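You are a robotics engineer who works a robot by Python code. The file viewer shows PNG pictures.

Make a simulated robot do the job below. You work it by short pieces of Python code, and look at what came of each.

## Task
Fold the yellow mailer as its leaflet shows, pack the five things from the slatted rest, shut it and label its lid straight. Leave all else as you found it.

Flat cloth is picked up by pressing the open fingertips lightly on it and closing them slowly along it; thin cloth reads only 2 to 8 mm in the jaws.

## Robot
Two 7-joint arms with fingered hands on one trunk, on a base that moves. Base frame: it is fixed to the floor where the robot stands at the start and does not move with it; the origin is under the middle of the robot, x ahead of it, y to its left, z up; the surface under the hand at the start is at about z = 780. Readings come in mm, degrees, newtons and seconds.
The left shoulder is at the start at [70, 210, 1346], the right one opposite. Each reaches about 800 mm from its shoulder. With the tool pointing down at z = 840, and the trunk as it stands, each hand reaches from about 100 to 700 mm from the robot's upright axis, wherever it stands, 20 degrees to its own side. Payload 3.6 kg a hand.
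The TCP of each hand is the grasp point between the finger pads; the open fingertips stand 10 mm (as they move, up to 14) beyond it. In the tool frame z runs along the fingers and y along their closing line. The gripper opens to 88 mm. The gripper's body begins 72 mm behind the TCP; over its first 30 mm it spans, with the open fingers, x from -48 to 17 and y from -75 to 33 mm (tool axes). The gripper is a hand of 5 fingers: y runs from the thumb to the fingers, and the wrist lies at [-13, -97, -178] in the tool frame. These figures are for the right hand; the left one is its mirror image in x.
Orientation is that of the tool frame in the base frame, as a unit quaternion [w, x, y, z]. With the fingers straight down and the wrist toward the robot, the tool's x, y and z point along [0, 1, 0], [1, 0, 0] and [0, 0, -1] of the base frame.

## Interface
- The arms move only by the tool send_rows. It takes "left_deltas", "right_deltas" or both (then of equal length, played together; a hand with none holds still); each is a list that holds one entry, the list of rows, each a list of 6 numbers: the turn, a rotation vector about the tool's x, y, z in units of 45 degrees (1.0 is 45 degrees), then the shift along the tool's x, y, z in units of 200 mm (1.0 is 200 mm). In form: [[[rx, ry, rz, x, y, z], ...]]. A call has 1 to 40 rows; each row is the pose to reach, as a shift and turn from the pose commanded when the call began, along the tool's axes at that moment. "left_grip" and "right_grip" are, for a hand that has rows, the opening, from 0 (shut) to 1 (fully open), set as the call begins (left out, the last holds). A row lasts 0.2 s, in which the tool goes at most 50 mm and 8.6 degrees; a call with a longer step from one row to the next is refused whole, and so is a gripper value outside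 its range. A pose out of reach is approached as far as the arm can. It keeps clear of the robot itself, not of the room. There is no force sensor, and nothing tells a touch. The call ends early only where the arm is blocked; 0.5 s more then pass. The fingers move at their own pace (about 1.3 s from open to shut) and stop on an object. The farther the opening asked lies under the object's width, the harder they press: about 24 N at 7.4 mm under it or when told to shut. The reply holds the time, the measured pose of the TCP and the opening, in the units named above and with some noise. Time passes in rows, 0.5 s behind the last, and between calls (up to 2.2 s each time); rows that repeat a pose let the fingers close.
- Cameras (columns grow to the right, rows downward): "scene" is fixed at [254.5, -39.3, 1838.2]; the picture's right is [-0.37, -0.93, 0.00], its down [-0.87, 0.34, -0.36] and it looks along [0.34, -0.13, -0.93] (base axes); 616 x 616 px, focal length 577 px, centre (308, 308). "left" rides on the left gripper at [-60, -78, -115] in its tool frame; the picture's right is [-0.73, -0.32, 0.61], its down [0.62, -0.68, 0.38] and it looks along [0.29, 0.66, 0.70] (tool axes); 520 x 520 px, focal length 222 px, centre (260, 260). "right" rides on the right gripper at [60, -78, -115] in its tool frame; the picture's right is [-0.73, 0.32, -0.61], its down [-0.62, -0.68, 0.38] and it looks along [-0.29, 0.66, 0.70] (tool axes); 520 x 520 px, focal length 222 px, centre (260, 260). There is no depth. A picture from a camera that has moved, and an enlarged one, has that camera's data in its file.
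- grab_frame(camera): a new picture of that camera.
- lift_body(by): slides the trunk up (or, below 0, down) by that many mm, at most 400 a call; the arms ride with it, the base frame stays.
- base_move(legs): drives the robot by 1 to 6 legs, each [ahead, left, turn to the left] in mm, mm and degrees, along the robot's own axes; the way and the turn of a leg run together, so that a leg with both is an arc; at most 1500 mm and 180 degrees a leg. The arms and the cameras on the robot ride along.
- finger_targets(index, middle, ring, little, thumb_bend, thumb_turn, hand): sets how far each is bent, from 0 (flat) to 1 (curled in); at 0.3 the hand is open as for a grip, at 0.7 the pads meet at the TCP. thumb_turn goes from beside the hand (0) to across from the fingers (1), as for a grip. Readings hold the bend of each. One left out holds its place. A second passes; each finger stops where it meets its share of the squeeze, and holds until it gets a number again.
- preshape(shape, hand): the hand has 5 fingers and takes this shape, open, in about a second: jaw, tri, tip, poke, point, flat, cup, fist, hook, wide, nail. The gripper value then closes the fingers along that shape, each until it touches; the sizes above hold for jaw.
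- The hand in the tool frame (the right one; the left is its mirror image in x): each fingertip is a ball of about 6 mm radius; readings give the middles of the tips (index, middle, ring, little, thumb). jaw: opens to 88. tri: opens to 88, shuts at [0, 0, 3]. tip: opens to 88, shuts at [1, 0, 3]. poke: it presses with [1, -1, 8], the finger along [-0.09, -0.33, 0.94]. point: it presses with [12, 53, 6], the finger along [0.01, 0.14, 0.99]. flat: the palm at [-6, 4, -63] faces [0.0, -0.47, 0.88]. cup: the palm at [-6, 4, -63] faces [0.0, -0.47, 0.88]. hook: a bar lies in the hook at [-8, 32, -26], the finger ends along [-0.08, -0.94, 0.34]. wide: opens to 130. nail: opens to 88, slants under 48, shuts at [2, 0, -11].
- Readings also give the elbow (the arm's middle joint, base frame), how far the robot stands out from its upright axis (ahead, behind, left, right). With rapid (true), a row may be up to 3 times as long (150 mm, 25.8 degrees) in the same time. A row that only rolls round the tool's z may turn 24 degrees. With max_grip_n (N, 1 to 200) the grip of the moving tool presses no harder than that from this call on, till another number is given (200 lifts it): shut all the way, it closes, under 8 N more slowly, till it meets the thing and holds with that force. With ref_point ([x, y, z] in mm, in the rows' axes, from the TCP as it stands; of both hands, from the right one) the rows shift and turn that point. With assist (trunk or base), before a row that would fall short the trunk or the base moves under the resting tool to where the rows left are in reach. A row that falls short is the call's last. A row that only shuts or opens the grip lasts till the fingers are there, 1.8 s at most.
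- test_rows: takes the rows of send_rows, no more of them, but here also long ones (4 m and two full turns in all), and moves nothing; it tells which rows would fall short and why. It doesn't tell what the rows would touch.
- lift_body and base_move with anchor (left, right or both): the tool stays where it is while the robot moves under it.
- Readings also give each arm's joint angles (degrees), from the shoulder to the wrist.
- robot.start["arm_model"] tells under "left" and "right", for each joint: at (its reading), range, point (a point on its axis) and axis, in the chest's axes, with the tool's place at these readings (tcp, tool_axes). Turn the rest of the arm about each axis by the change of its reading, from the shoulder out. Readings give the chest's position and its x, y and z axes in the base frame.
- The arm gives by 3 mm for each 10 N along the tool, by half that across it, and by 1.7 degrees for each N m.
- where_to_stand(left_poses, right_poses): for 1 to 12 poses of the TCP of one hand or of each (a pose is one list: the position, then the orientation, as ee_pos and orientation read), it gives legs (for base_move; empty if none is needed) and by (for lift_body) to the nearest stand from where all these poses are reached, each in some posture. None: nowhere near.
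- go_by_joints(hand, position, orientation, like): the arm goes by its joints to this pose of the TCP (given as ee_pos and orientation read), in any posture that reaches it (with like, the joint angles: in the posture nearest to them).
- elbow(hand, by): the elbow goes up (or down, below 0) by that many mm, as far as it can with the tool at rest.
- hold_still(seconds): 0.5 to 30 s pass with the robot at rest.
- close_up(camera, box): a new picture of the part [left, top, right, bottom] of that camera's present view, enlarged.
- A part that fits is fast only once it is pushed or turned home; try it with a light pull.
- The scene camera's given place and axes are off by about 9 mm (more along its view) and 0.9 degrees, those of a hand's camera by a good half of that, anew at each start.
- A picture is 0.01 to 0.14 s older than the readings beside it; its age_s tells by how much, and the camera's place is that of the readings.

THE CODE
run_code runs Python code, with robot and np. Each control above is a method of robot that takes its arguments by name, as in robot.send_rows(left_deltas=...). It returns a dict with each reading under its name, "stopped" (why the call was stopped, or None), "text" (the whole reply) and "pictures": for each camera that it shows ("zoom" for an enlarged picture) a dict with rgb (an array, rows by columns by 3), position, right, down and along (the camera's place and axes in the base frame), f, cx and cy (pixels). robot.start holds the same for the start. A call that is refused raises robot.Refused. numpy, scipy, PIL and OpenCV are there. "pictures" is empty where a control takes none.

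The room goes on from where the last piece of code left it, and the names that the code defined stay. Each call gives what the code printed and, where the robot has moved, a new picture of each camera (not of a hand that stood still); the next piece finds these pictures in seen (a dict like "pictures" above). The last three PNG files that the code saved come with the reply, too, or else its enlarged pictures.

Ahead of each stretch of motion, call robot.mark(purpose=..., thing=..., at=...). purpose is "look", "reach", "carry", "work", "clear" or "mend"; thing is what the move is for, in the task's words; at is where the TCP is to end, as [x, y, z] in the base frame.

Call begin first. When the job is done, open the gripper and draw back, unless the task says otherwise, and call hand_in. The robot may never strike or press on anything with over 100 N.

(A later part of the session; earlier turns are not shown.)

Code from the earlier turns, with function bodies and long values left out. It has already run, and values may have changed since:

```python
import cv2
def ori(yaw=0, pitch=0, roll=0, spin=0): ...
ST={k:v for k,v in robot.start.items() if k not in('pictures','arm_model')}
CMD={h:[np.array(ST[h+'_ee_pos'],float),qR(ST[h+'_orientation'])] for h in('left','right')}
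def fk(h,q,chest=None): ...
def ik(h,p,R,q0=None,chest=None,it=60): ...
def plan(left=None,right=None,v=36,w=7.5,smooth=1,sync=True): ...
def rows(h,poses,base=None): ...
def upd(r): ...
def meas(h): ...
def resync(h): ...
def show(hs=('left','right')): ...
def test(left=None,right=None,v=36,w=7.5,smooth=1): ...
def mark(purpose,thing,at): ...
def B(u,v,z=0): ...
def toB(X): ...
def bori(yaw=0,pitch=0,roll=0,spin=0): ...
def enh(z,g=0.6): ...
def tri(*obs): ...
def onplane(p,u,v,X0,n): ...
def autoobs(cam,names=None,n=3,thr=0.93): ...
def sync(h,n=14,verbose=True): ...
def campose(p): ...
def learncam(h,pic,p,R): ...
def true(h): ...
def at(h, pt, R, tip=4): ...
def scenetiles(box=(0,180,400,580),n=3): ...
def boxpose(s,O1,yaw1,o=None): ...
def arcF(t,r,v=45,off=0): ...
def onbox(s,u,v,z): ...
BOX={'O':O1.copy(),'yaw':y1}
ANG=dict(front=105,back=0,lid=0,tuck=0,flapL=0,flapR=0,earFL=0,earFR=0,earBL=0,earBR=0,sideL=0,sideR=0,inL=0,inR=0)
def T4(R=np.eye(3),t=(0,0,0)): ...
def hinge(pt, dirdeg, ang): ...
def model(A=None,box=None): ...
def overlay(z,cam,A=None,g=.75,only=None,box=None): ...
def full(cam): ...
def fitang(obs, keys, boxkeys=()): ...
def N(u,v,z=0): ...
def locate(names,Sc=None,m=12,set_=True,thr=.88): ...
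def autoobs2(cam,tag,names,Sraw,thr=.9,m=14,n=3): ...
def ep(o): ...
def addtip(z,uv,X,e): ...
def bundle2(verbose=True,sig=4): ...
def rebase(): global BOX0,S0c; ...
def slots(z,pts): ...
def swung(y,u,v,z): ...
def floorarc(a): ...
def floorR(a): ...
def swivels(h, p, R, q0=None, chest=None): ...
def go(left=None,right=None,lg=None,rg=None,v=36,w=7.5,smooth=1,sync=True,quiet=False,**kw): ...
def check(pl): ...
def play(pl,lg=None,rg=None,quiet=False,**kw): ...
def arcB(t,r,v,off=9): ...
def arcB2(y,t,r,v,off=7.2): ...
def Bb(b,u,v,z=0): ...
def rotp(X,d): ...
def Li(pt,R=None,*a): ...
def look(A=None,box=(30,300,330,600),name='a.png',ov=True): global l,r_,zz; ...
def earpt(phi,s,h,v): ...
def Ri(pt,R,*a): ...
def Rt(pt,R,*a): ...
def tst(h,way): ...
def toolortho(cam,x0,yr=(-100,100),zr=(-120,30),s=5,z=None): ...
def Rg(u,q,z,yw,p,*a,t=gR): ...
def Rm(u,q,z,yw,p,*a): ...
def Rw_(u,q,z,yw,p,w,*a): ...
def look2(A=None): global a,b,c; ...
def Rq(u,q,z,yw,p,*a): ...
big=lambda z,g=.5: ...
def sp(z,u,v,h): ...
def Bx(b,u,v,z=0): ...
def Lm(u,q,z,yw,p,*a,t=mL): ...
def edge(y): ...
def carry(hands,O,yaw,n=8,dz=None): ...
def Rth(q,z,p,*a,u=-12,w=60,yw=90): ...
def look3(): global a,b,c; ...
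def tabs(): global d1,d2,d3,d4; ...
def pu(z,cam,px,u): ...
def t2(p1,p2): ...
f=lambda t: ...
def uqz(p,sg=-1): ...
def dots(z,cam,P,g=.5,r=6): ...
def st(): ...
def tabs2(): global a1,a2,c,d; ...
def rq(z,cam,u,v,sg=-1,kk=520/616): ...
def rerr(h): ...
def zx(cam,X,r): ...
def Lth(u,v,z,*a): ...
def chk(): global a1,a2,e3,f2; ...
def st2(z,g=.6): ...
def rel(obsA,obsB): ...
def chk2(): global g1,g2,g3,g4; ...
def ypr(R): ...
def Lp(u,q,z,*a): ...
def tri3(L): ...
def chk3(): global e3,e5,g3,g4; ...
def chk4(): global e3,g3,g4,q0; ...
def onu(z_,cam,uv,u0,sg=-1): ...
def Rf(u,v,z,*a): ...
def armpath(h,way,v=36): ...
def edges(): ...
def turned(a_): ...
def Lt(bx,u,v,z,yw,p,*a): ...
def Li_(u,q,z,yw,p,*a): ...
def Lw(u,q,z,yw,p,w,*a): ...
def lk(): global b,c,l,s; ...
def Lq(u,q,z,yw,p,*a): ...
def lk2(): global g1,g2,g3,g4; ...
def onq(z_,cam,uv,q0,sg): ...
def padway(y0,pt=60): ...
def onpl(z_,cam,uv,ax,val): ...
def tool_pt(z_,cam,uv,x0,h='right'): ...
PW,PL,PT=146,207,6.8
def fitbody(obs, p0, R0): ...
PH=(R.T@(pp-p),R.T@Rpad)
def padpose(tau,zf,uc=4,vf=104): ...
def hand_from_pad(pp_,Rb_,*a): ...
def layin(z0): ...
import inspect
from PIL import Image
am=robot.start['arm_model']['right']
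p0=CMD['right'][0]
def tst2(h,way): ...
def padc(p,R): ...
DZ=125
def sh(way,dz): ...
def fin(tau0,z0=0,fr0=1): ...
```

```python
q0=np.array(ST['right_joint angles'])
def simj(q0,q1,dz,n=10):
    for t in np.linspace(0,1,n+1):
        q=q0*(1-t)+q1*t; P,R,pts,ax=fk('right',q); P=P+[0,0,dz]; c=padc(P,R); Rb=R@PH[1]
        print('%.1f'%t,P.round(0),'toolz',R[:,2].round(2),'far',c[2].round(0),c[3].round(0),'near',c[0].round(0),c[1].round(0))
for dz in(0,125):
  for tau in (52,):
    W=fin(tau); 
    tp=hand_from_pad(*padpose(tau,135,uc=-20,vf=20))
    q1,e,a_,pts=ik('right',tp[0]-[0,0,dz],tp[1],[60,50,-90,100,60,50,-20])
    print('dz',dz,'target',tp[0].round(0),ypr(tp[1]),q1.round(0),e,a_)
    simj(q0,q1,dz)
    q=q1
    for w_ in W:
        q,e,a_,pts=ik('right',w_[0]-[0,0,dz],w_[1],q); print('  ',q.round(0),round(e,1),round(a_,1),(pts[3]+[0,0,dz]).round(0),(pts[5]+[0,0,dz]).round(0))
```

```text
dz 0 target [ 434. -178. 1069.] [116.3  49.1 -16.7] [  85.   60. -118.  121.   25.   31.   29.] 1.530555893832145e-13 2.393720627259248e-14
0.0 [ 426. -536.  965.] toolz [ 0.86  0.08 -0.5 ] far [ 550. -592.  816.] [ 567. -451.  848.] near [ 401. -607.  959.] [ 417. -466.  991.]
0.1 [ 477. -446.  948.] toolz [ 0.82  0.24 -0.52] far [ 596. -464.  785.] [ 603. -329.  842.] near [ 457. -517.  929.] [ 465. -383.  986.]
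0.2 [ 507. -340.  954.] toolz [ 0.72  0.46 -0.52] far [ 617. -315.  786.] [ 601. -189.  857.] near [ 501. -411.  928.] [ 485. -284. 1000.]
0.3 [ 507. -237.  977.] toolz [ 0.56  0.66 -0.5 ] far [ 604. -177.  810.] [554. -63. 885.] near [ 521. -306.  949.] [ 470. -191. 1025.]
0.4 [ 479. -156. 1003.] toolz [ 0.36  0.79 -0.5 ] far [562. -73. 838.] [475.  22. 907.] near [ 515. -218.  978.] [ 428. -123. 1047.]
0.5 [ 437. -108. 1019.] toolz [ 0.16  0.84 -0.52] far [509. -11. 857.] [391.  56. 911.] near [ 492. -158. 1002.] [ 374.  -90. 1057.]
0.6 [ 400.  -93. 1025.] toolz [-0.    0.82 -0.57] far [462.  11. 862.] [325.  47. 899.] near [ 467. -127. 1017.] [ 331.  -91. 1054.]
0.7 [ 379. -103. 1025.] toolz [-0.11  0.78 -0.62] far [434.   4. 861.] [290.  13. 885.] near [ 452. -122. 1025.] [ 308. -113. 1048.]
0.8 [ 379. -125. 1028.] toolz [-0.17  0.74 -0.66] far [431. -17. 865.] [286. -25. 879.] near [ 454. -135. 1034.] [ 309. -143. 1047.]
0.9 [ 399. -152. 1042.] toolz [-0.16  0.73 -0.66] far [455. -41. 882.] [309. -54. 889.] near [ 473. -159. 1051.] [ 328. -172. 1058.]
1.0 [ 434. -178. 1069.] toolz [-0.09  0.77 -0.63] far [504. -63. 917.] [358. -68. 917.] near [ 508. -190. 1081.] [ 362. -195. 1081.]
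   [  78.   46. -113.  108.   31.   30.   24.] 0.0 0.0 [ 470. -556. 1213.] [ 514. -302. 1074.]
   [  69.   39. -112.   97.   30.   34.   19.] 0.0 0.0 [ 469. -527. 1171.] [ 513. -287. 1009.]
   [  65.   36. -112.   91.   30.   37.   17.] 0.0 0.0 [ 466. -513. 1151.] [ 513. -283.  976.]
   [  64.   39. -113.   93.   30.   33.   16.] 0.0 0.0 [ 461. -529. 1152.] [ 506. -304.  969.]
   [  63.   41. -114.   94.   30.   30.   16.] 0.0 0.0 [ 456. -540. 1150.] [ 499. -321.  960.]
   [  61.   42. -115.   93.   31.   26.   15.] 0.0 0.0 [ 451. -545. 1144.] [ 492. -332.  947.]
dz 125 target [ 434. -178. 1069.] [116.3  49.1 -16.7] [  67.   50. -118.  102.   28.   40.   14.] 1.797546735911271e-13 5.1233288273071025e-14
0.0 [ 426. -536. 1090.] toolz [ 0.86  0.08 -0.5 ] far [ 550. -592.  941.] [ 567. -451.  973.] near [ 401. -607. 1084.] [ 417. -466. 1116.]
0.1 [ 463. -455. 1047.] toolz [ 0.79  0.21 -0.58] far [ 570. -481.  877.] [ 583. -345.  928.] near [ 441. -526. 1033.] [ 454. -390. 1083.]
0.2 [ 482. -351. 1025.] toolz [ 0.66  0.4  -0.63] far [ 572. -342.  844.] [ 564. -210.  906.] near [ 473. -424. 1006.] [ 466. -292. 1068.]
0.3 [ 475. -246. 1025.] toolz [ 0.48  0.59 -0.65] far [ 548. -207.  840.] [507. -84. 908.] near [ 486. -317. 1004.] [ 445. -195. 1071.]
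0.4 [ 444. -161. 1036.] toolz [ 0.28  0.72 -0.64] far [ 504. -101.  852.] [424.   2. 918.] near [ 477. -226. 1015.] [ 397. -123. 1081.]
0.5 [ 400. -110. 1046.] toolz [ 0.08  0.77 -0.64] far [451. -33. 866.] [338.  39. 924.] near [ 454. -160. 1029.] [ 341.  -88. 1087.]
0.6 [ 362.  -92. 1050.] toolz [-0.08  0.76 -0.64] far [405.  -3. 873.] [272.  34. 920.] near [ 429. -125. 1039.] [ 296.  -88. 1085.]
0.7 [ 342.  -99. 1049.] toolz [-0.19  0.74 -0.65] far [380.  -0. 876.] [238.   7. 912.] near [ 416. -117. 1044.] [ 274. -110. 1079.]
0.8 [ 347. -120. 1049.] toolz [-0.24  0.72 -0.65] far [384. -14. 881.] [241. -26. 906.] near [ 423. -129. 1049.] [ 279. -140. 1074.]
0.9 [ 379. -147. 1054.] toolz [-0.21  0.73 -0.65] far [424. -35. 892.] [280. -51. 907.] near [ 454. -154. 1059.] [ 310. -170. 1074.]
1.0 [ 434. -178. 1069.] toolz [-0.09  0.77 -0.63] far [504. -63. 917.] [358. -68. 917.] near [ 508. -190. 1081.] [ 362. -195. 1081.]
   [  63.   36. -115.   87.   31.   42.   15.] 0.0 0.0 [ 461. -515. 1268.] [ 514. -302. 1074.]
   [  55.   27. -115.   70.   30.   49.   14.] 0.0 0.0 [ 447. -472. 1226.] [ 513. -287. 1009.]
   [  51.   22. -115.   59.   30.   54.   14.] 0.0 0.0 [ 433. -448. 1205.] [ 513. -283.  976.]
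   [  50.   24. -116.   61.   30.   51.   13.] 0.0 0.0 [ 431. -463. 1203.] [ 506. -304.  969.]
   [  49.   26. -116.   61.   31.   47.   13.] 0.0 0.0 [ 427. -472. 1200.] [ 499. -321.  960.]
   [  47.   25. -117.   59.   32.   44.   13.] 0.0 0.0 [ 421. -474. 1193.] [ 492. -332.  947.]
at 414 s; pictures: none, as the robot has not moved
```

```python
def boxd(P,lo,hi):
    d=np.maximum(np.maximum(np.array(lo)-P,P-np.array(hi)),0); return np.linalg.norm(d,axis=-1).min()
def padpts(p,R):
    pp=p+R@PH[0]; Rb=R@PH[1]
    return np.array([pp+Rb@np.array([a,b,0]) for a in np.linspace(0,PL,7) for b in np.linspace(-73,73,5)])
def clr(p,R):
    P=padpts(p,R)
    return dict(disp=boxd(P,(440,-425,0),(612,-270,860)),lid=boxd(P,(535,-270,0),(570,100,1100)),box=boxd(P,(360,-220,0),(540,50,860)),rest=boxd(P,(340,-900,0),(800,-400,825)))
res=[]
for dz in(0,60,125):
  for tp in [((400,-400,1075),ori(45,55,0)),((400,-330,1075),ori(65,52,-4)),((400,-260,1075),ori(85,50,-8)),((390,-200,1085),ori(105,48,-12))]:
    for g in([20,40,-40,120,50,40,-20],[50,50,-80,120,40,30,0],[-20,40,0,120,50,40,-20]):
        q1,e,a_,pts=ik('right',np.array(tp[0])-[0,0,dz],tp[1],g)
        if e>1: continue
        m={}; zs=[]; tz=[]
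        for t in np.linspace(0,1,21):
            P,R,_,_=fk('right',q0*(1-t)+q1*t); P=P+[0,0,dz]; zs.append(P[2]); tz.append(ypr(R)[1:])
            for k_,v_ in clr(P,R).items(): m[k_]=min(m.get(k_,999),round(v_))
        tz=np.array(tz)
        print(dz,tp[0],q1.round(0),m,'minz %.0f'%min(zs),tz.min(0),tz.max(0))
```

```text
0 (390, -200, 1085) [ 55.  73. -88. 138.  11.  12.  39.] {'disp': 0, 'lid': 0, 'box': 31, 'rest': 0} minz 964 [ 47.7 -12. ] [60.1 28.3]
0 (390, -200, 1085) [  68.   73. -101.  138.   29.   13.   23.] {'disp': 0, 'lid': 0, 'box': 25, 'rest': 0} minz 963 [ 47.1 -12. ] [60.  30.2]
0 (390, -200, 1085) [ 43.  73. -74. 138.  -8.  12.  57.] {'disp': 0, 'lid': 0, 'box': 38, 'rest': 0} minz 965 [ 48. -12.] [60.2 26.4]
60 (400, -400, 1075) [-25.  96. -59. 137.  74.  72. -37.] {'disp': 0, 'lid': 63, 'box': 22, 'rest': 0} minz 931 [28.7 -0. ] [61.6 34.9]
60 (400, -400, 1075) [  0.  95. -83. 137.  73.  69. -37.] {'disp': 0, 'lid': 50, 'box': 0, 'rest': 0} minz 944 [33.2 -0. ] [61.9 34.5]
60 (400, -400, 1075) [-64.  18.  25. 137. -36.  32.  64.] {'disp': 0, 'lid': 66, 'box': 70, 'rest': 0} minz 968 [33.1 -3.9] [60.   3.9]
60 (400, -330, 1075) [-37.  92. -32. 138.  70.  46. -33.] {'disp': 0, 'lid': 25, 'box': 5, 'rest': 0} minz 944 [29.3 -4. ] [60.  11.9]
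60 (400, -330, 1075) [  4.  91. -72. 138.  69.  45. -33.] {'disp': 0, 'lid': 24, 'box': 0, 'rest': 0} minz 962 [36.6 -4. ] [60.  13.7]
60 (400, -330, 1075) [-62.  57.   9. 138.  16.  20.  15.] {'disp': 0, 'lid': 25, 'box': 13, 'rest': 0} minz 964 [30.2 -6.6] [60.   0.1]
60 (400, -260, 1075) [ -1.  78. -50. 135.  44.  20.  -7.] {'disp': 0, 'lid': 3, 'box': 0, 'rest': 0} minz 981 [39.6 -8. ] [60.   6.5]
60 (400, -260, 1075) [ 25.  80. -78. 135.  55.  24. -16.] {'disp': 0, 'lid': 0, 'box': 0, 'rest': 0} minz 990 [42.9 -8. ] [60.  12.2]
60 (400, -260, 1075) [-16.  74. -33. 135.  27.  16.   9.] {'disp': 0, 'lid': 5, 'box': 0, 'rest': 0} minz 981 [38.6 -8. ] [60.   3.1]
60 (390, -200, 1085) [ 42.  69. -84. 131.  11.  16.  31.] {'disp': 0, 'lid': 0, 'box': 19, 'rest': 20} minz 1011 [ 47.5 -12. ] [60.  20.9]
60 (390, -200, 1085) [ 56.  69. -99. 131.  29.  18.  14.] {'disp': 0, 'lid': 0, 'box': 19, 'rest': 20} minz 1010 [ 47.3 -12. ] [60.  23.7]
60 (390, -200, 1085) [ 32.  68. -72. 131.  -6.  16.  46.] {'disp': 0, 'lid': 0, 'box': 23, 'rest': 21} minz 1012 [ 47.8 -12. ] [60.  18.8]
125 (400, -400, 1075) [-42.  80. -38. 124.  66.  63. -32.] {'disp': 0, 'lid': 66, 'box': 32, 'rest': 0} minz 963 [23.3 -0.3] [60.  24.5]
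125 (400, -400, 1075) [-12.  83. -70. 124.  70.  68. -35.] {'disp': 0, 'lid': 62, 'box': 10, 'rest': 0} minz 975 [28.1 -0. ] [60.  33.3]
125 (400, -400, 1075) [-63.  67.  -9. 124.  54.  50. -23.] {'disp': 3, 'lid': 66, 'box': 49, 'rest': 0} minz 962 [20.4 -4.4] [60.  13.5]
125 (400, -330, 1075) [-26.  77. -43. 126.  56.  41. -25.] {'disp': 0, 'lid': 25, 'box': 1, 'rest': 0} minz 982 [28.7 -4. ] [60.  11.8]
125 (400, -330, 1075) [  5.  80. -77. 126.  63.  47. -30.] {'disp': 0, 'lid': 25, 'box': 0, 'rest': 3} minz 996 [33.7 -4. ] [60.  16.6]
125 (400, -330, 1075) [-43.  68. -20. 126.  42.  33. -14.] {'disp': 0, 'lid': 25, 'box': 12, 'rest': 0} minz 978 [26.4 -4. ] [60.   6.4]
125 (400, -260, 1075) [  3.  70. -60. 124.  34.  25.  -3.] {'disp': 0, 'lid': 5, 'box': 0, 'rest': 6} minz 1009 [36.6 -8. ] [60.   7.2]
125 (400, -260, 1075) [ 24.  73. -83. 124.  48.  30. -15.] {'disp': 0, 'lid': 0, 'box': 0, 'rest': 25} minz 1019 [39.3 -8. ] [60. 12.]
125 (400, -260, 1075) [-10.  66. -44. 124.  18.  22.  11.] {'disp': 0, 'lid': 16, 'box': 0, 'rest': 2} minz 1006 [35.7 -8. ] [60.   4.2]
125 (390, -200, 1085) [ 33.  63. -82. 120.   9.  22.  24.] {'disp': 4, 'lid': 0, 'box': 11, 'rest': 51} minz 1044 [ 45.9 -12. ] [60. 16.]
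125 (390, -200, 1085) [ 48.  63. -99. 120.  28.  24.   8.] {'disp': 7, 'lid': 0, 'box': 13, 'rest': 50} minz 1046 [ 46.4 -12. ] [60.  19.7]
125 (390, -200, 1085) [ 23.  62. -70. 120.  -7.  22.  39.] {'disp': 1, 'lid': 0, 'box': 9, 'rest': 45} minz 1041 [ 45.4 -12. ] [60.  13.5]
at 414 s; pictures: none, as the robot has not moved
```

```python
tcp_pad=-(PH[1].T@PH[0])
def fin2(yaw,pt,roll,z0=0,uc=4,vf=102):
    # hand orientation given; put the far edge centre at (uc,vf), low corner on the floor
    R=bori(yaw,pt,roll); Rb=R@PH[1]; fe=R@PH[0]+Rb@np.array([PL,0,0]); dzc=abs(Rb[2,1])*73
    tau=np.degrees(np.arcsin(-Rb[2,0])); az=np.degrees(np.arctan2(Rb[1,0],Rb[0,0]))-BOX['yaw']
    print('tau %.1f az %.1f corner dz %.1f'%(tau,az,dzc))
    p=B(uc,vf,z0+dzc+2)-fe
    print('far corners',toB(padc(p,R)[2]).round(0),toB(padc(p,R)[3]).round(0),'tcp',toB(p).round(0))
    return p,R,tau
for yaw,pt,roll in[(90,50,0),(98,50,-5),(104,50,-9),(98,56,-5)]:
    p,R,tau=fin2(yaw,pt,roll,vf=88)
    way=[((425,-400,1080),ori(40,55,-2)),((425,-260,1070),ori(78,52,roll/2)),(p+[0,-15,100],R),(p+[0,0,30],R,26),(p,R,14)]
    for f_ in(.33,.66,1):
        t_=tau+(24-tau)*f_; pp_,Rb_=padpose(t_,0,vf=100); way.append((pp_+Rb_@tcp_pad,bori(90+(yaw-90)*(1-.5*f_),pt+(37-pt)*f_,roll*(1-.5*f_)),14))
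    way.append((B(4,-95,58),bori(92,20,0)))
    w2=sh(way,DZ); r=tst2('right',w2)
    print(armpath('right',w2)[-5][0].round(0))
```

```text
tau 53.6 az 90.6 corner dz 13.2
far corners [74. 71.  2.] [-66. 105.  28.] tcp [  6. -20. 170.]
30 1 ['right hand would fall short: row 19, 20, 21, 22, 23, 24, 25, 26, 27, 28, 29, 30 (row 19: joint 3, 7 at its end (1 is at the shoulder); short by 8.0 mm and 1.0 degrees; another posture of the arm reaches the last pose; with assist the robot looks for a place from which the rows are in reach)']
[  59.   19. -145.   65. -107.  -54.  171.]
tau 53.4 az 90.5 corner dz 9.3
far corners [75. 76.  2.] [-67. 100.  21.] tcp [  6. -21. 165.]
29 1 ['right hand would fall short: row 17, 18, 19, 20, 21, 22, 23, 24, 25, 26, 27, 28, 29 (row 17: joint 3, 7 at its end (1 is at the shoulder); short by 13.0 mm and 1.0 degrees; another posture of the arm reaches the last pose; with assist the robot looks for a place from which the rows are in reach)']
[  60.   18. -146.   64. -108.  -55.  171.]
tau 52.9 az 90.0 corner dz 6.2
far corners [76. 80.  2.] [-68.  96.  14.] tcp [  5. -22. 162.]
29 1 ['right hand would fall short: row 17, 18, 19, 20, 21, 22, 23, 24, 25, 26, 27, 28, 29 (row 17: joint 3, 7 at its end (1 is at the shoulder); short by 25.0 mm and 1.0 degrees; another posture of the arm reaches the last pose; with assist the robot looks for a place from which the rows are in reach)']
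[  60.   17. -146.   63. -110.  -56.  171.]
tau 47.4 az 91.4 corner dz 11.6
far corners [75. 77.  2.] [-67.  99.  25.] tcp [  8. -36. 156.]
28 1 ['right hand would fall short: row 15, 16, 17, 18, 19, 20, 21, 22, 23, 24, 25, 26, 27, 28 (row 15: joint 3, 7 at its end (1 is at the shoulder); short by 25.0 mm and 1.0 degrees; another posture of the arm reaches the last pose; with assist the robot looks for a place from which the rows are in reach)']
[  59.   17. -146.   62. -108.  -58.  171.]
at 414 s; pictures: scene
```

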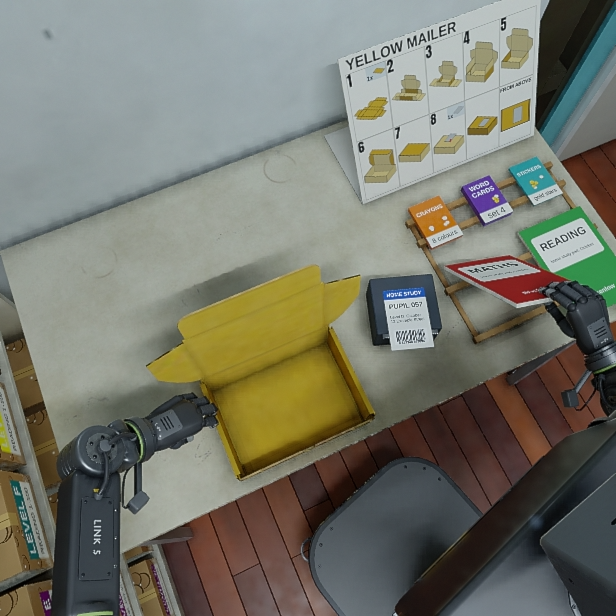

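```python
import io,contextlib,re
def ok(h,way):
    pl=plan(**{h:way}); n=len(pl[h]); s=int(np.ceil(n/40))
    r=robot.test_rows(**{h+'_deltas':[rows(h,pl[h][::-1][::s][::-1])]}); t=r['text']
    return 'OK' if 'every row is in reach' in t else t.split('\n')[0][28:190]
def lay2(yaw,pt,roll,z0=0,vf=88):
    with contextlib.redirect_stdout(io.StringIO()): p,R,tau=fin2(yaw,pt,roll,z0=z0,vf=vf)
    way=[(p+[0,-15,100],R),(p+[0,0,30],R,26),(p,R,14)]
    for f_ in(.33,.66,1):
        t_=tau+(24-tau)*f_; pp_,Rb_=padpose(t_,z0,vf=100); way.append((pp_+Rb_@tcp_pad,bori(90+(yaw-90)*(1-.5*f_),pt+(37-pt)*f_,roll*(1-.5*f_)),14))
    way.append((B(4,-95,58+z0),bori(92,20,0)))
    return way
for dz in(0,30,60,90):
  for mid in ([((440,-500,1000+dz*.6),ori(12,60)),((400,-400,1045+dz*.3),ori(45,58)),((410,-260,1060),ori(78,52))],[((440,-470,1030+dz*.4),ori(30,55)),((425,-380,1060),ori(55,52)),((420,-260,1065),ori(80,48))]):
    print(dz,ok('right',sh(mid+lay2(90,48,0),dz)))
Image.new('RGB',(8,8)).save('s.png')
```

```text
0  row 3, 4, 5, 6, 7, 8, 9, 10, 11, 12 (row 3: joint 1, 7 at its end (1 is at the shoulder); short by 27.0 mm and 7.0 degrees; another posture of the arm reaches th
0  row 2, 3, 4, 5, 6, 7, 8, 9, 10, 11, 12 (row 2: joint 1, 7 at its end (1 is at the shoulder); short by 27.0 mm and 7.0 degrees; another posture of the arm reaches
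30  row 3, 4, 5, 6, 7, 8, 9, 10, 11 (row 3: joint 1, 7 at its end (1 is at the shoulder); short by 25.0 mm and 7.0 degrees; another posture of the arm reaches the la
30  row 2, 3, 4, 5, 6, 7, 8, 9, 10, 11, 12 (row 2: joint 1, 7 at its end (1 is at the shoulder); short by 23.0 mm and 7.0 degrees; another posture of the arm reaches
60  row 3, 4, 5, 6, 7, 8, 9 (row 3: joint 1, 7 at its end (1 is at the shoulder); short by 17.0 mm and 5.0 degrees; another posture of the arm reaches the last pose;
60  row 2, 3, 4, 5, 6, 7, 8, 9, 10, 11 (row 2: joint 1, 7 at its end (1 is at the shoulder); short by 18.0 mm and 7.0 degrees; another posture of the arm reaches the
90  row 4, 5, 6, 7, 27, 28 (row 4: joint 1, 7 at its end (1 is at the shoulder); short by 23.0 mm and 7.0 degrees; another posture of the arm reaches the last pose; 
90  row 2, 3, 4, 5, 6, 7, 8, 27, 28, 29 (row 2: joint 1, 7 at its end (1 is at the shoulder); short by 13.0 mm and 5.0 degrees; another posture of the arm reaches th
at 414 s; pictures: scene, s.png
```

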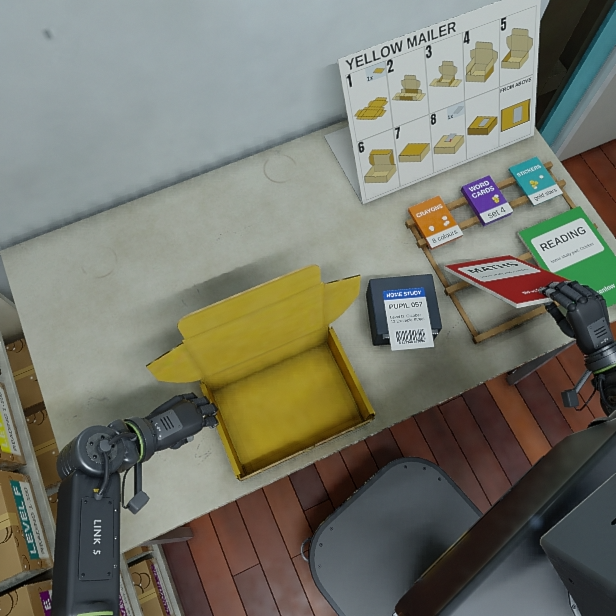

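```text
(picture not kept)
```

```python
def clr2(poses):
    m={}
    for p,R in poses:
        P=padpts(p,R); Q=np.array([toB(x) for x in P])
        d=dict(disp=boxd(P,(440,-425,0),(612,-270,860)),lid=boxd(Q-np.c_[Q[:,2]*.07,0*Q[:,:2]],(84,-183,0),(110,183,315)),rest=boxd(P,(340,-900,0),(800,-400,825)),wallR=boxd(Q,(-90,-135,0),(90,-117,78)),left=boxd(Q,(-60,95,100),(60,300,400)),minx=P[:,0].min())
        for k_,v_ in d.items(): m[k_]=min(m.get(k_,9999),round(v_))
    return m
with contextlib.redirect_stdout(io.StringIO()): pT,RT,tau=fin2(92,50,-1.5,uc=2,vf=88)
print(toB(pT))
up=[0,0,DZ]
for mid in ([((410,-440,1085),ori(42,56,0)),((400,-340,1078),ori(74,52)),((415,-230,1074),ori(90,50,-1))],[((405,-440,1080),ori(40,55,0)),((390,-330,1075),ori(72,52)),((410,-220,1072),ori(90,50,-1))]):
    way=mid+[(pT+[0,0,120],RT)]
    w2=sh(way,DZ); print(ok('right',w2)); pl=plan(right=w2,v=12,w=3)['right']; print(clr2([(p+up,R) for p,R in pl]))
Image.new('RGB',(8,8)).save('s.png')
```

```text
[  3.43 -20.34 168.53]
 row 2, 3, 4, 5, 6, 7, 8, 9, 10, 11 (row 2: joint 1, 7 at its end (1 is at the shoulder); short by 16.0 mm and 6.0 degrees; another posture of the arm reaches the
{'disp': 54, 'lid': 20, 'rest': 101, 'wallR': 50, 'left': 0, 'minx': 333}
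 row 2, 3, 4, 5, 6, 7, 8, 9, 10 (row 2: joint 1, 7 at its end (1 is at the shoulder); short by 17.0 mm and 6.0 degrees; another posture of the arm reaches the las
{'disp': 51, 'lid': 20, 'rest': 95, 'wallR': 48, 'left': 0, 'minx': 324}
at 414 s; pictures: scene, s.png
```

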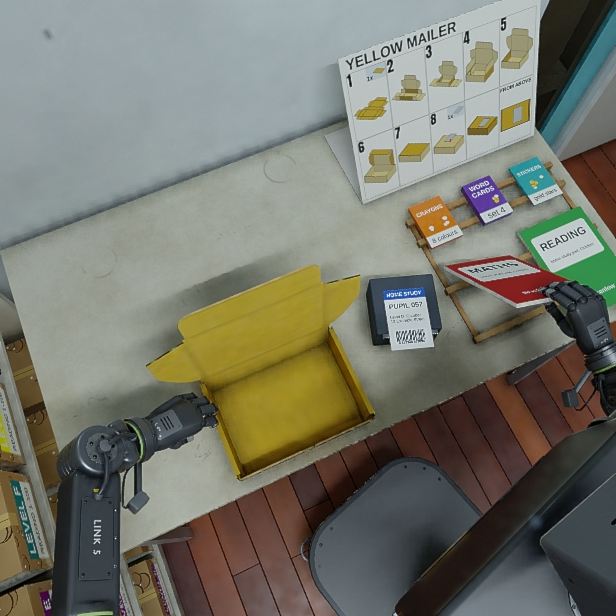

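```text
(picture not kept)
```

```python
c=[]
for x1,y1,a1 in[(425,-420,35),(430,-440,40),(430,-420,50),(440,-450,45)]:
  for x2,y2,a2 in[(410,-320,70),(415,-310,78),(400,-290,70),(420,-330,80)]:
    for z in(1050,1070):
      for pt in(54,):
        way=[((x1,y1,z+10),ori(a1,pt+2,-2)),((x2,y2,z),ori(a2,pt-2,-4)),((428,-210,z),ori(90,50,-3)),(pT+[0,0,z-pT[2]-5],RT)]
        w2=sh(way,DZ); pl=plan(right=w2,v=16,w=4)['right']; m=clr2([(p+up,R) for p,R in pl])
        if min(m['disp'],m['lid'],m['wallR'])>=17:
            o=ok('right',w2); c.append((way,m,o)); print(len(c)-1,(x1,y1,a1),(x2,y2,a2),z,m['disp'],m['lid'],m['wallR'],o[:60])
Image.new('RGB',(8,8)).save('s.png')
```

```text
0 (425, -420, 35) (410, -320, 70) 1050 30 19 27 OK
1 (425, -420, 35) (410, -320, 70) 1070 50 20 47 OK
2 (425, -420, 35) (415, -310, 78) 1050 33 19 27 OK
3 (425, -420, 35) (415, -310, 78) 1070 52 20 47 OK
4 (425, -420, 35) (400, -290, 70) 1050 33 19 27 OK
5 (425, -420, 35) (400, -290, 70) 1070 53 20 47 OK
6 (425, -420, 35) (420, -330, 80) 1050 31 19 27 OK
7 (425, -420, 35) (420, -330, 80) 1070 50 20 47 OK
8 (430, -440, 40) (410, -320, 70) 1050 30 19 27 OK
9 (430, -440, 40) (410, -320, 70) 1070 50 20 47  row 2, 3, 4, 5 (row 2: joint 1, 7 at its end (1 is at the s
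10 (430, -440, 40) (415, -310, 78) 1050 33 19 27 OK
11 (430, -440, 40) (415, -310, 78) 1070 52 20 47  row 2, 3, 4, 5 (row 2: joint 1, 7 at its end (1 is at the s
12 (430, -440, 40) (400, -290, 70) 1050 32 19 28 OK
13 (430, -440, 40) (400, -290, 70) 1070 52 20 48  row 2, 3, 4, 5 (row 2: joint 1, 7 at its end (1 is at the s
14 (430, -440, 40) (420, -330, 80) 1050 30 19 27 OK
15 (430, -440, 40) (420, -330, 80) 1070 50 20 47  row 2, 3, 4, 5 (row 2: joint 1, 7 at its end (1 is at the s
16 (430, -420, 50) (410, -320, 70) 1050 30 19 27 OK
17 (430, -420, 50) (410, -320, 70) 1070 50 20 47  row 2, 3, 4, 5, 6 (row 2: joint 1, 7 at its end (1 is at th
18 (430, -420, 50) (415, -310, 78) 1050 33 19 27  row 3 (row 3: joint 1, 7 at its end (1 is at the shoulder);
19 (430, -420, 50) (415, -310, 78) 1070 52 20 47  row 2, 3, 4, 5, 6 (row 2: joint 1, 7 at its end (1 is at th
20 (430, -420, 50) (400, -290, 70) 1050 33 19 28 OK
21 (430, -420, 50) (400, -290, 70) 1070 53 20 48  row 2, 3, 4, 5, 6 (row 2: joint 1, 7 at its end (1 is at th
22 (430, -420, 50) (420, -330, 80) 1050 31 19 27 OK
23 (430, -420, 50) (420, -330, 80) 1070 51 20 47  row 2, 3, 4, 5, 6, 7 (row 2: joint 1, 7 at its end (1 is at
24 (440, -450, 45) (410, -320, 70) 1050 30 19 27  row 3 (row 3: joint 1, 7 at its end (1 is at the shoulder);
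25 (440, -450, 45) (410, -320, 70) 1070 50 20 47  row 2, 3, 4, 5, 6 (row 2: joint 1, 7 at its end (1 is at th
26 (440, -450, 45) (415, -310, 78) 1050 32 19 27  row 3 (row 3: joint 1, 7 at its end (1 is at the shoulder);
27 (440, -450, 45) (415, -310, 78) 1070 52 20 47  row 2, 3, 4, 5, 6, 7 (row 2: joint 1, 7 at its end (1 is at
28 (440, -450, 45) (400, -290, 70) 1050 32 19 28  row 3 (row 3: joint 1, 7 at its end (1 is at the shoulder);
29 (440, -450, 45) (400, -290, 70) 1070 52 20 48  row 2, 3, 4, 5, 6 (row 2: joint 1, 7 at its end (1 is at th
30 (440, -450, 45) (420, -330, 80) 1050 31 19 27  row 3 (row 3: joint 1, 7 at its end (1 is at the shoulder);
31 (440, -450, 45) (420, -330, 80) 1070 51 20 47  row 2, 3, 4, 5, 6, 7 (row 2: joint 1, 7 at its end (1 is at
at 414 s; pictures: scene, s.png
```

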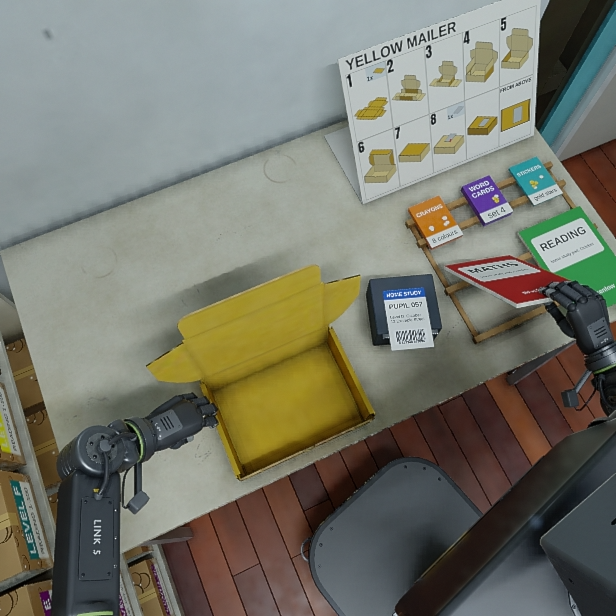

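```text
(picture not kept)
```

```python
def lift(by,**kw):
    r=robot.lift_body(by=by,**kw); upd(r); print(r['stopped'],ST['chest position'])
    for h in('left','right'):
        if kw.get('anchor') not in (h,'both'): CMD[h][0]=CMD[h][0]+[0,0,by]
        sync(h)
    return r
way=c[5][0]
mark('carry','MATHS pad',B(4,-66,81))
lift(DZ)
print(ok('right',way))
go(right=way,v=32,w=6.5)
z=robot.close_up(camera='scene',box=[180,250,440,510])['pictures']['zoom']; Z1=z
Image.fromarray(z['rgb']).save('s.png'); print(z['rgb'].shape)
```

```text
None [64.7, -253.1, 1399.4]
sync left 14 shift [ 0.58  0.31 -0.11] 0.01 deg rms 0.45
sync right 14 shift [ 0.38 -0.07  0.12] 0.03 deg rms 0.38
OK
right at [ 455.3 -104.8 1063.1] err [-0.06  0.02 -1.9 ] 0.1 deg w 4.7 q [  74.   36. -128.  101. -109.  -40.  172.] elbow [ 482. -512. 1308.]
t 421.1 chest [68.0, -252.5, 1399.9]
(616, 616, 3)
at 421 s; pictures: scene, right, left, s.png
```

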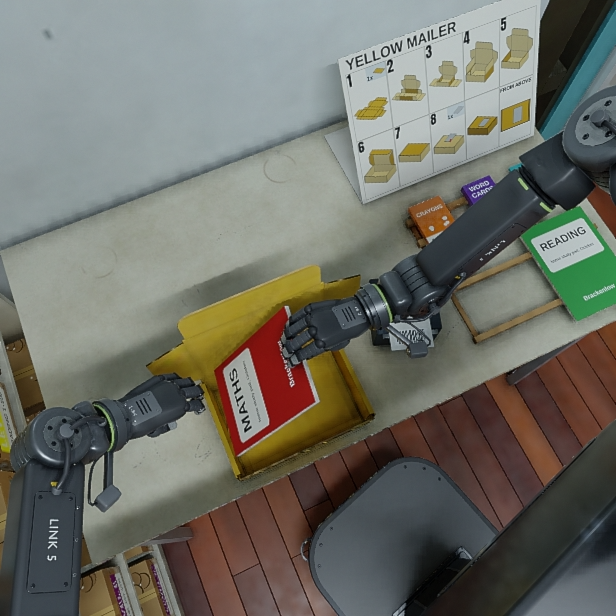

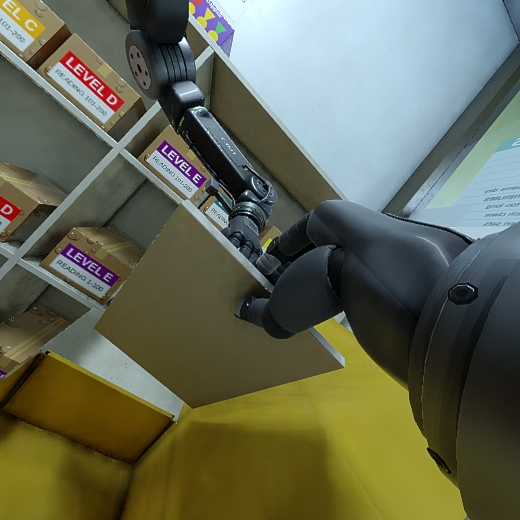

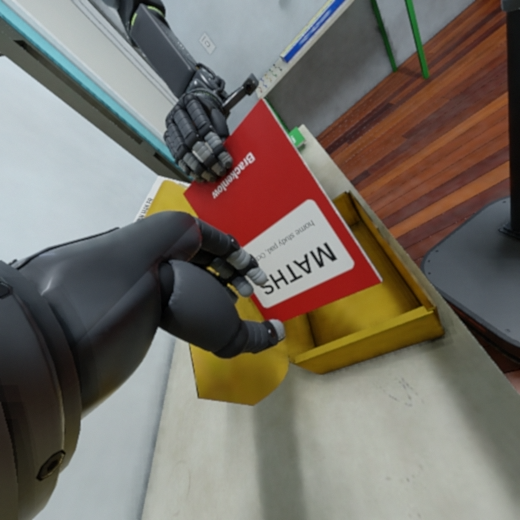

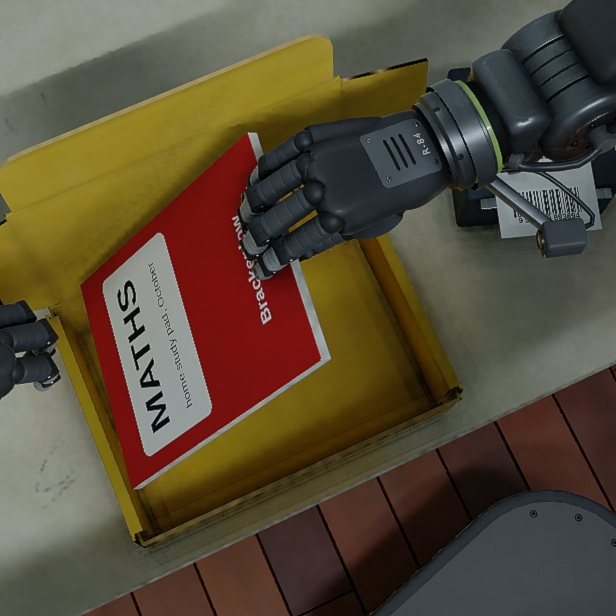

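```python
kk=616/520
pR,RR=meas('right')
obs=[(Z1,'scene',(248,133),(0,-73,3.4)),(Z1,'scene',(321,360),(0,73,3.4)),(Z1,'scene',(135,488),(207,73,3.4)),(Z1,'scene',(81,286),(207,-73,3.4)),
(seen['right'],'right',(96*kk,328*kk),(207,73,-3.4)),(seen['right'],'right',(192*kk,408*kk),(207,-73,-3.4)),(seen['right'],'right',(344*kk,366*kk),(0,-73,-3.4)),
(seen['left'],'left',(261*kk,99*kk),(0,73,3.4)),(seen['left'],'left',(381*kk,282*kk),(207,73,3.4))]
pp,Rp=fitbody(obs,pR+RR@PH[0],RR@PH[1])
PH2=(RR.T@(pp-pR),RR.T@Rp); print(PH2,PH)
PH=PH2; tcp_pad=-(PH[1].T@PH[0]); print(tcp_pad)
for c_ in padc(pR,RR): print(toB(c_).round(1))
fin2(92,50,-1.5,uc=2,vf=88)
Image.new('RGB',(8,8)).save('s.png')
```

```text
res [1.3 0.8 1.9 0.8 1.5 3.2 2.7 2.2 1.8]
(array([ -2.04,   1.46, -17.5 ]), array([[-0.  ,  0.99, -0.16],
       [-0.19,  0.16,  0.97],
       [ 0.98,  0.03,  0.18]])) (array([  1.03,  -0.09, -18.93]), array([[ 0.01,  0.96, -0.3 ],
       [-0.23,  0.29,  0.93],
       [ 0.97,  0.06,  0.23]]))
[17.45  2.38  1.48]
[ 77.6 -41.1 287. ]
[-66.9 -24.4 299.2]
[ 79.3  89.8 126.7]
[-65.3 106.5 138.8]
tau 50.8 az 89.3 corner dz 6.2
far corners [74. 80.  2.] [-70.  96.  14.] tcp [ -2. -30. 156.]
at 421 s; pictures: s.png
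```

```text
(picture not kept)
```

```python
lift(-100)
def lay3(yaw,pt,roll,z0,uc=2,vf=94,ve=104):
    p,R,tau=fin2(yaw,pt,roll,z0=z0,uc=uc,vf=vf)
    way=[(p+[0,0,8],R,18),(p-[0,0,3],R,12)]
    for f_ in(.33,.66,1):
        t_=tau+(24-tau)*f_; pp_,Rb_=padpose(t_,z0+2.5,uc=uc,vf=vf+(ve-vf)*min(1,f_*1.5)); way.append((pp_+Rb_@tcp_pad,bori(90+(yaw-90)*(1-.5*f_),pt+(37-pt)*f_,roll*(1-.5*f_)),16))
    return way
way=lay3(92,50,-1.5,0)
for w_ in way: print(toB(w_[0]))
print(ok('right',way))
go(right=way)
z=robot.close_up(camera='scene',box=[180,270,440,530])['pictures']['zoom']; Z1=z
Image.fromarray(z['rgb']).save('s.png')
```

```text
None [67.7, -253.1, 1300.2]
sync left 14 shift [-0.02 -0.05 -0.08] 0.01 deg rms 0.44
sync right 14 shift [-0.54 -0.26 -1.72] 0.08 deg rms 0.49
tau 50.8 az 89.3 corner dz 6.2
far corners [74. 86.  2.] [-70. 102.  14.] tcp [ -2. -24. 156.]
[ -1.53 -24.4  164.18]
[ -1.53 -24.4  153.18]
[ -0.38 -41.03 130.31]
[ -0.38 -54.06 107.28]
[ -0.38 -68.56  80.94]
OK
right at [ 454.2 -152.9  865. ] err [1.04 0.24 1.66] 1.4 deg w 8.6 q [  70.   34. -136.   92. -110.  -39.  172.] elbow [ 475. -506. 1190.]
t 425.4 chest [65.4, -253.4, 1299.5]
at 425 s; pictures: scene, right, left, s.png
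```

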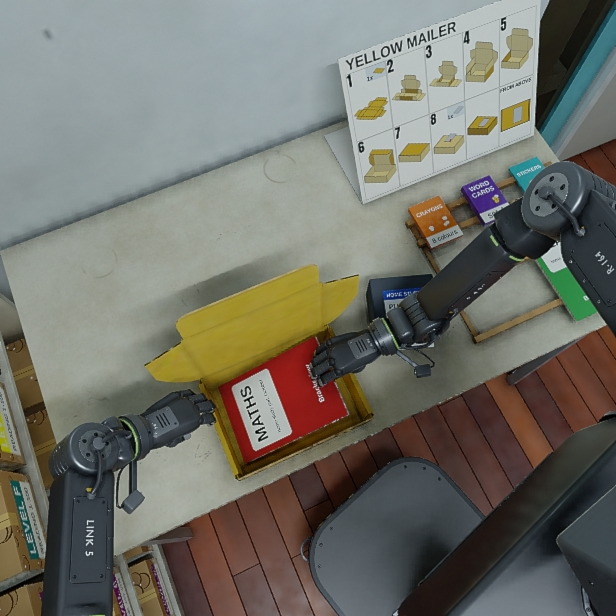

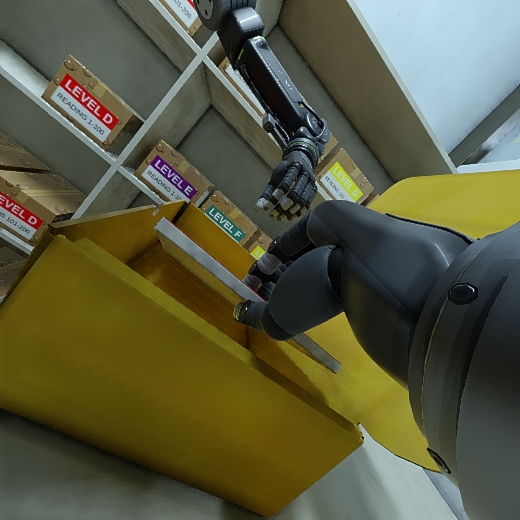

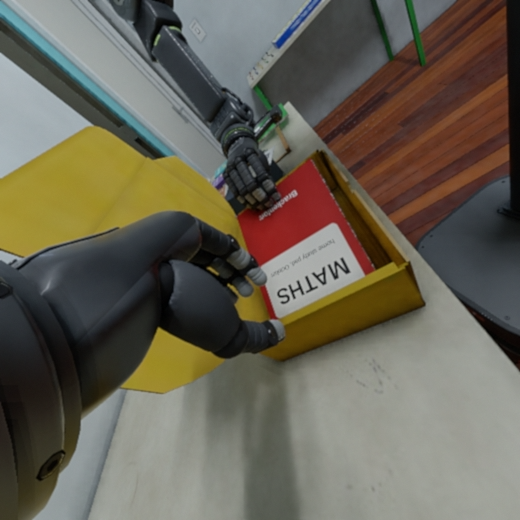

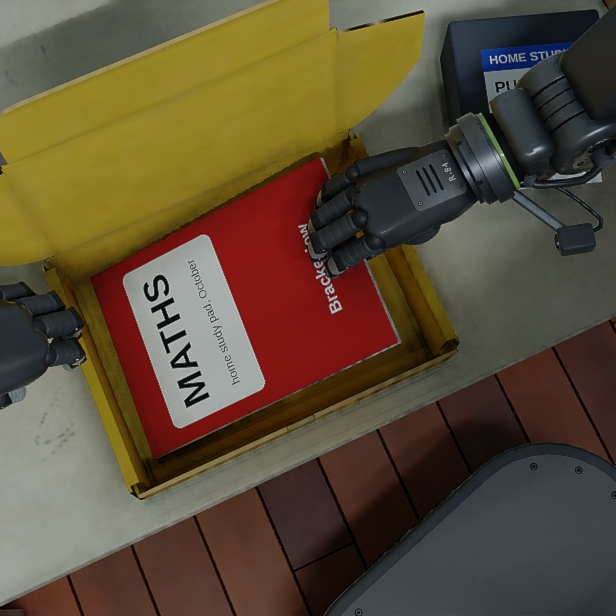

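```python
pR,RR=meas('right')
obs=[(Z1,'scene',(320,157),(0,-73,3.4)),(Z1,'scene',(398,343),(0,73,3.4)),(Z1,'scene',(154,457),(207,73,3.4)),(Z1,'scene',(91,277),(207,-73,3.4)),
(seen['right'],'right',(163*kk,218*kk),(0,73,3.4)),(seen['right'],'right',(338*kk,374*kk),(0,-73,-3.4)),
(seen['left'],'left',(311*kk,158*kk),(0,73,3.4))]
pp,Rp=fitbody(obs,*padpose(24,3))
for a in(0,207):
    for b in(-73,73): print(toB(pp+Rp@np.array([a,b,0])).round(1))
print('tips',[toB(pR+RR@np.array(t)).round(1) for t in ST['right_fingertips']], ST['right_fingertips'])
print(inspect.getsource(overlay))
o=overlay(Z1,'scene'); print(type(o))
```

```text
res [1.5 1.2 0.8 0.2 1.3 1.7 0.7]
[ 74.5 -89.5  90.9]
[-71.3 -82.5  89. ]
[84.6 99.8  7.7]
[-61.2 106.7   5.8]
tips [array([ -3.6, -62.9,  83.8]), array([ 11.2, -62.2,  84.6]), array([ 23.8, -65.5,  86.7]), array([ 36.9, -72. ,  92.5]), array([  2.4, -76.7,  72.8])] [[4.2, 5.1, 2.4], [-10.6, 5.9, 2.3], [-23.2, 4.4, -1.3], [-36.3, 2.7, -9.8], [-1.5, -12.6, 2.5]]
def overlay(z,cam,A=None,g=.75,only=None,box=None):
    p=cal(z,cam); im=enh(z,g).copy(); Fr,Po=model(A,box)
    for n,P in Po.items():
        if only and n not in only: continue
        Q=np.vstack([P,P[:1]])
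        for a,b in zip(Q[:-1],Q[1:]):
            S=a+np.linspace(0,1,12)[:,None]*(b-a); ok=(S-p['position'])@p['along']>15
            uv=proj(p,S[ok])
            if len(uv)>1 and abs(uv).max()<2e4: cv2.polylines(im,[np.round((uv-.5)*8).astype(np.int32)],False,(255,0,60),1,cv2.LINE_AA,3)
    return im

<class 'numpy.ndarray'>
at 425 s; pictures: none, as the robot has not moved
```

```python
def th(u,v,z,pt,sp=10,yaw=91,w=46):
    R=bori(yaw,pt); return (B(u,v,z)-R@np.array([0,-(w/2+6),2]),R,sp)
way=[th(5,-88,62,28),th(6,-93,55,16),th(6,-100,56,7),th(6,-102,64,7),th(6,-102,110,10,26)]
print([toB(w_[0]).round(0) for w_ in way]); print(ok('right',way))
mark('clear','MATHS pad',way[-1][0])
go(right=way,rg=46/88,w=6)
z=robot.close_up(camera='scene',box=[180,270,440,530])['pictures']['zoom']; Z1=z
Image.fromarray(z['rgb']).save('s.png')
```

```text
[array([  5., -63.,  77.]), array([  6., -66.,  65.]), array([  6., -71.,  62.]), array([  6., -73.,  70.]), array([  6., -74., 117.])]
OK
right at [ 459.4 -156.8  897.7] err [ 0.19  1.37 -1.71] 0.1 deg w 47.8 q [  92.   28. -143.  108.  -48.  -12.  128.] elbow [ 502. -465. 1286.]
t 427.8 chest [68.4, -251.4, 1299.4]
at 428 s; pictures: scene, right, s.png
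```

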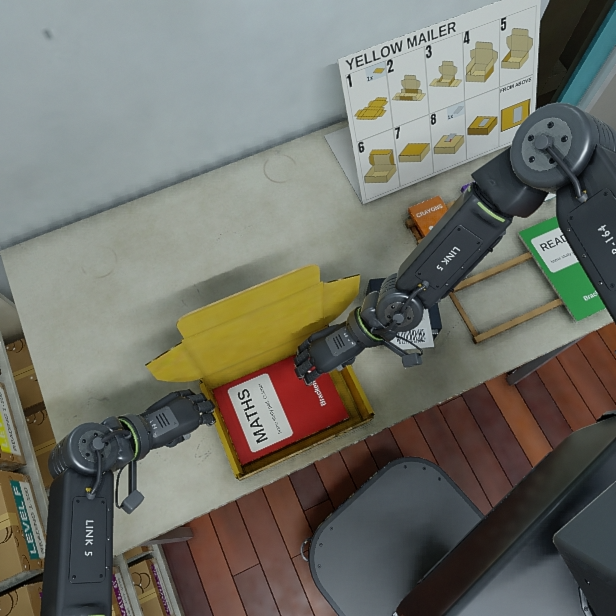

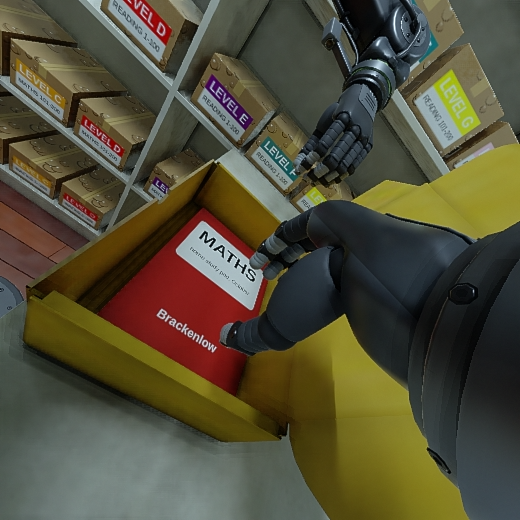

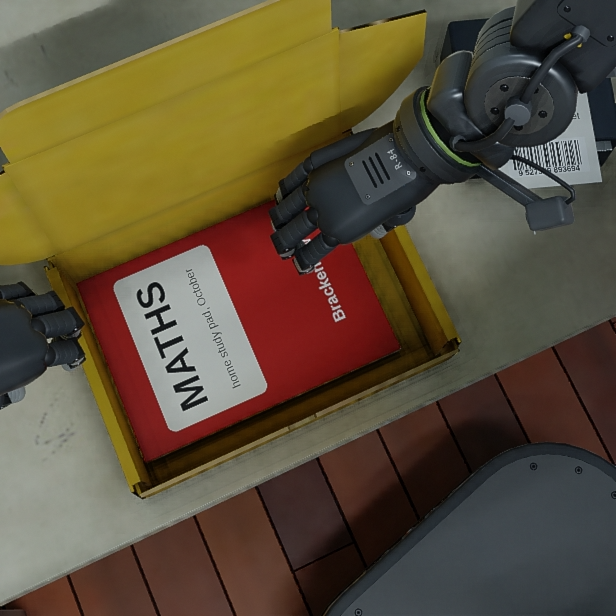

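```python
for uv in[(78,285),(146,462),(400,349)]: print(toB(onpl(Z1,'scene',uv,2,782.4+6.8)).round(1))
for uv in[(203,207),(97,311),(237,397)]: print('R',toB(onpl(seen['right'],'right',(uv[0]*kk,uv[1]*kk),2,782.4+6.8)).round(1))
print(ANG)
Image.fromarray(np.hstack([overlay(Z1,'scene'),cv2.resize(overlay(seen['right'],'right'),(616,616))])).save('s.png')
```

```text
[ 83.8 112.8   6.8]
[-61.1 114.7   6.8]
[-63.4 -92.7   6.8]
R [-64.5 118.1   6.8]
R [-67.  -86.4   6.8]
R [ 84.6 -88.2   6.8]
{'front': np.float64(84.99581396855847), 'back': np.float64(86.27354043775851), 'lid': 0, 'tuck': 0, 'flapL': 0, 'flapR': 0, 'earFL': 90, 'earFR': 91, 'earBL': 90, 'earBR': 90, 'sideL': np.float64(89.71759844225289), 'sideR': np.float64(88.86762850577415), 'inL': 180, 'inR': 180, 'topR': 84, 'topL': 81}
at 428 s; pictures: s.png
```

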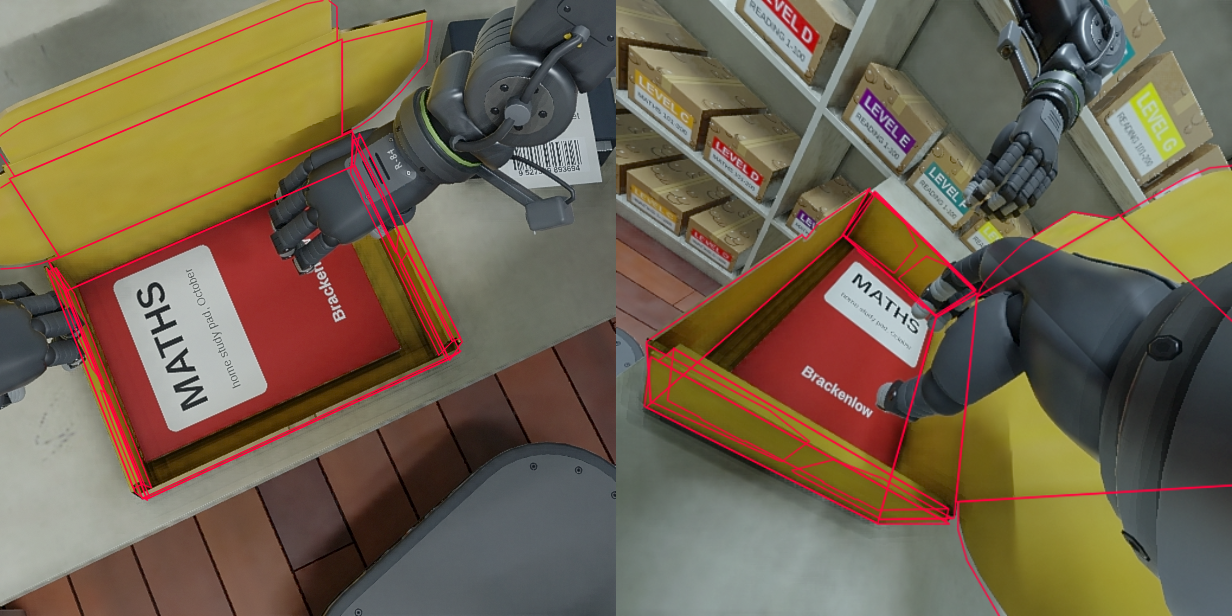

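```python
way=[th(9,-50,70,12,26),th(10,-38,24,14,20),th(10,-38,12,14,7),th(9.5,-50,12,14,6),th(9.5,-50,12,14,6),th(9,-52,40,14,20),th(5,-70,115,14,30)]
print(ok('right',way))
mark('work','MATHS pad',way[3][0])
go(right=way,w=6)
z=robot.close_up(camera='scene',box=[180,270,440,530])['pictures']['zoom']; Z1=z
Image.fromarray(np.hstack([overlay(Z1,'scene'),cv2.resize(overlay(seen['right'],'right'),(616,616))])[:,:616]).save('s.png')
```

```text
OK
right at [ 457.8 -127.1  907.1] err [ 0.62 -0.32  0.74] 0.3 deg w 46.7 q [  88.   27. -138.  106.  -48.  -11.  128.] elbow [ 502. -461. 1273.]
t 431.3 chest [68.5, -251.3, 1299.7]
at 431 s; pictures: scene, right, s.png
```

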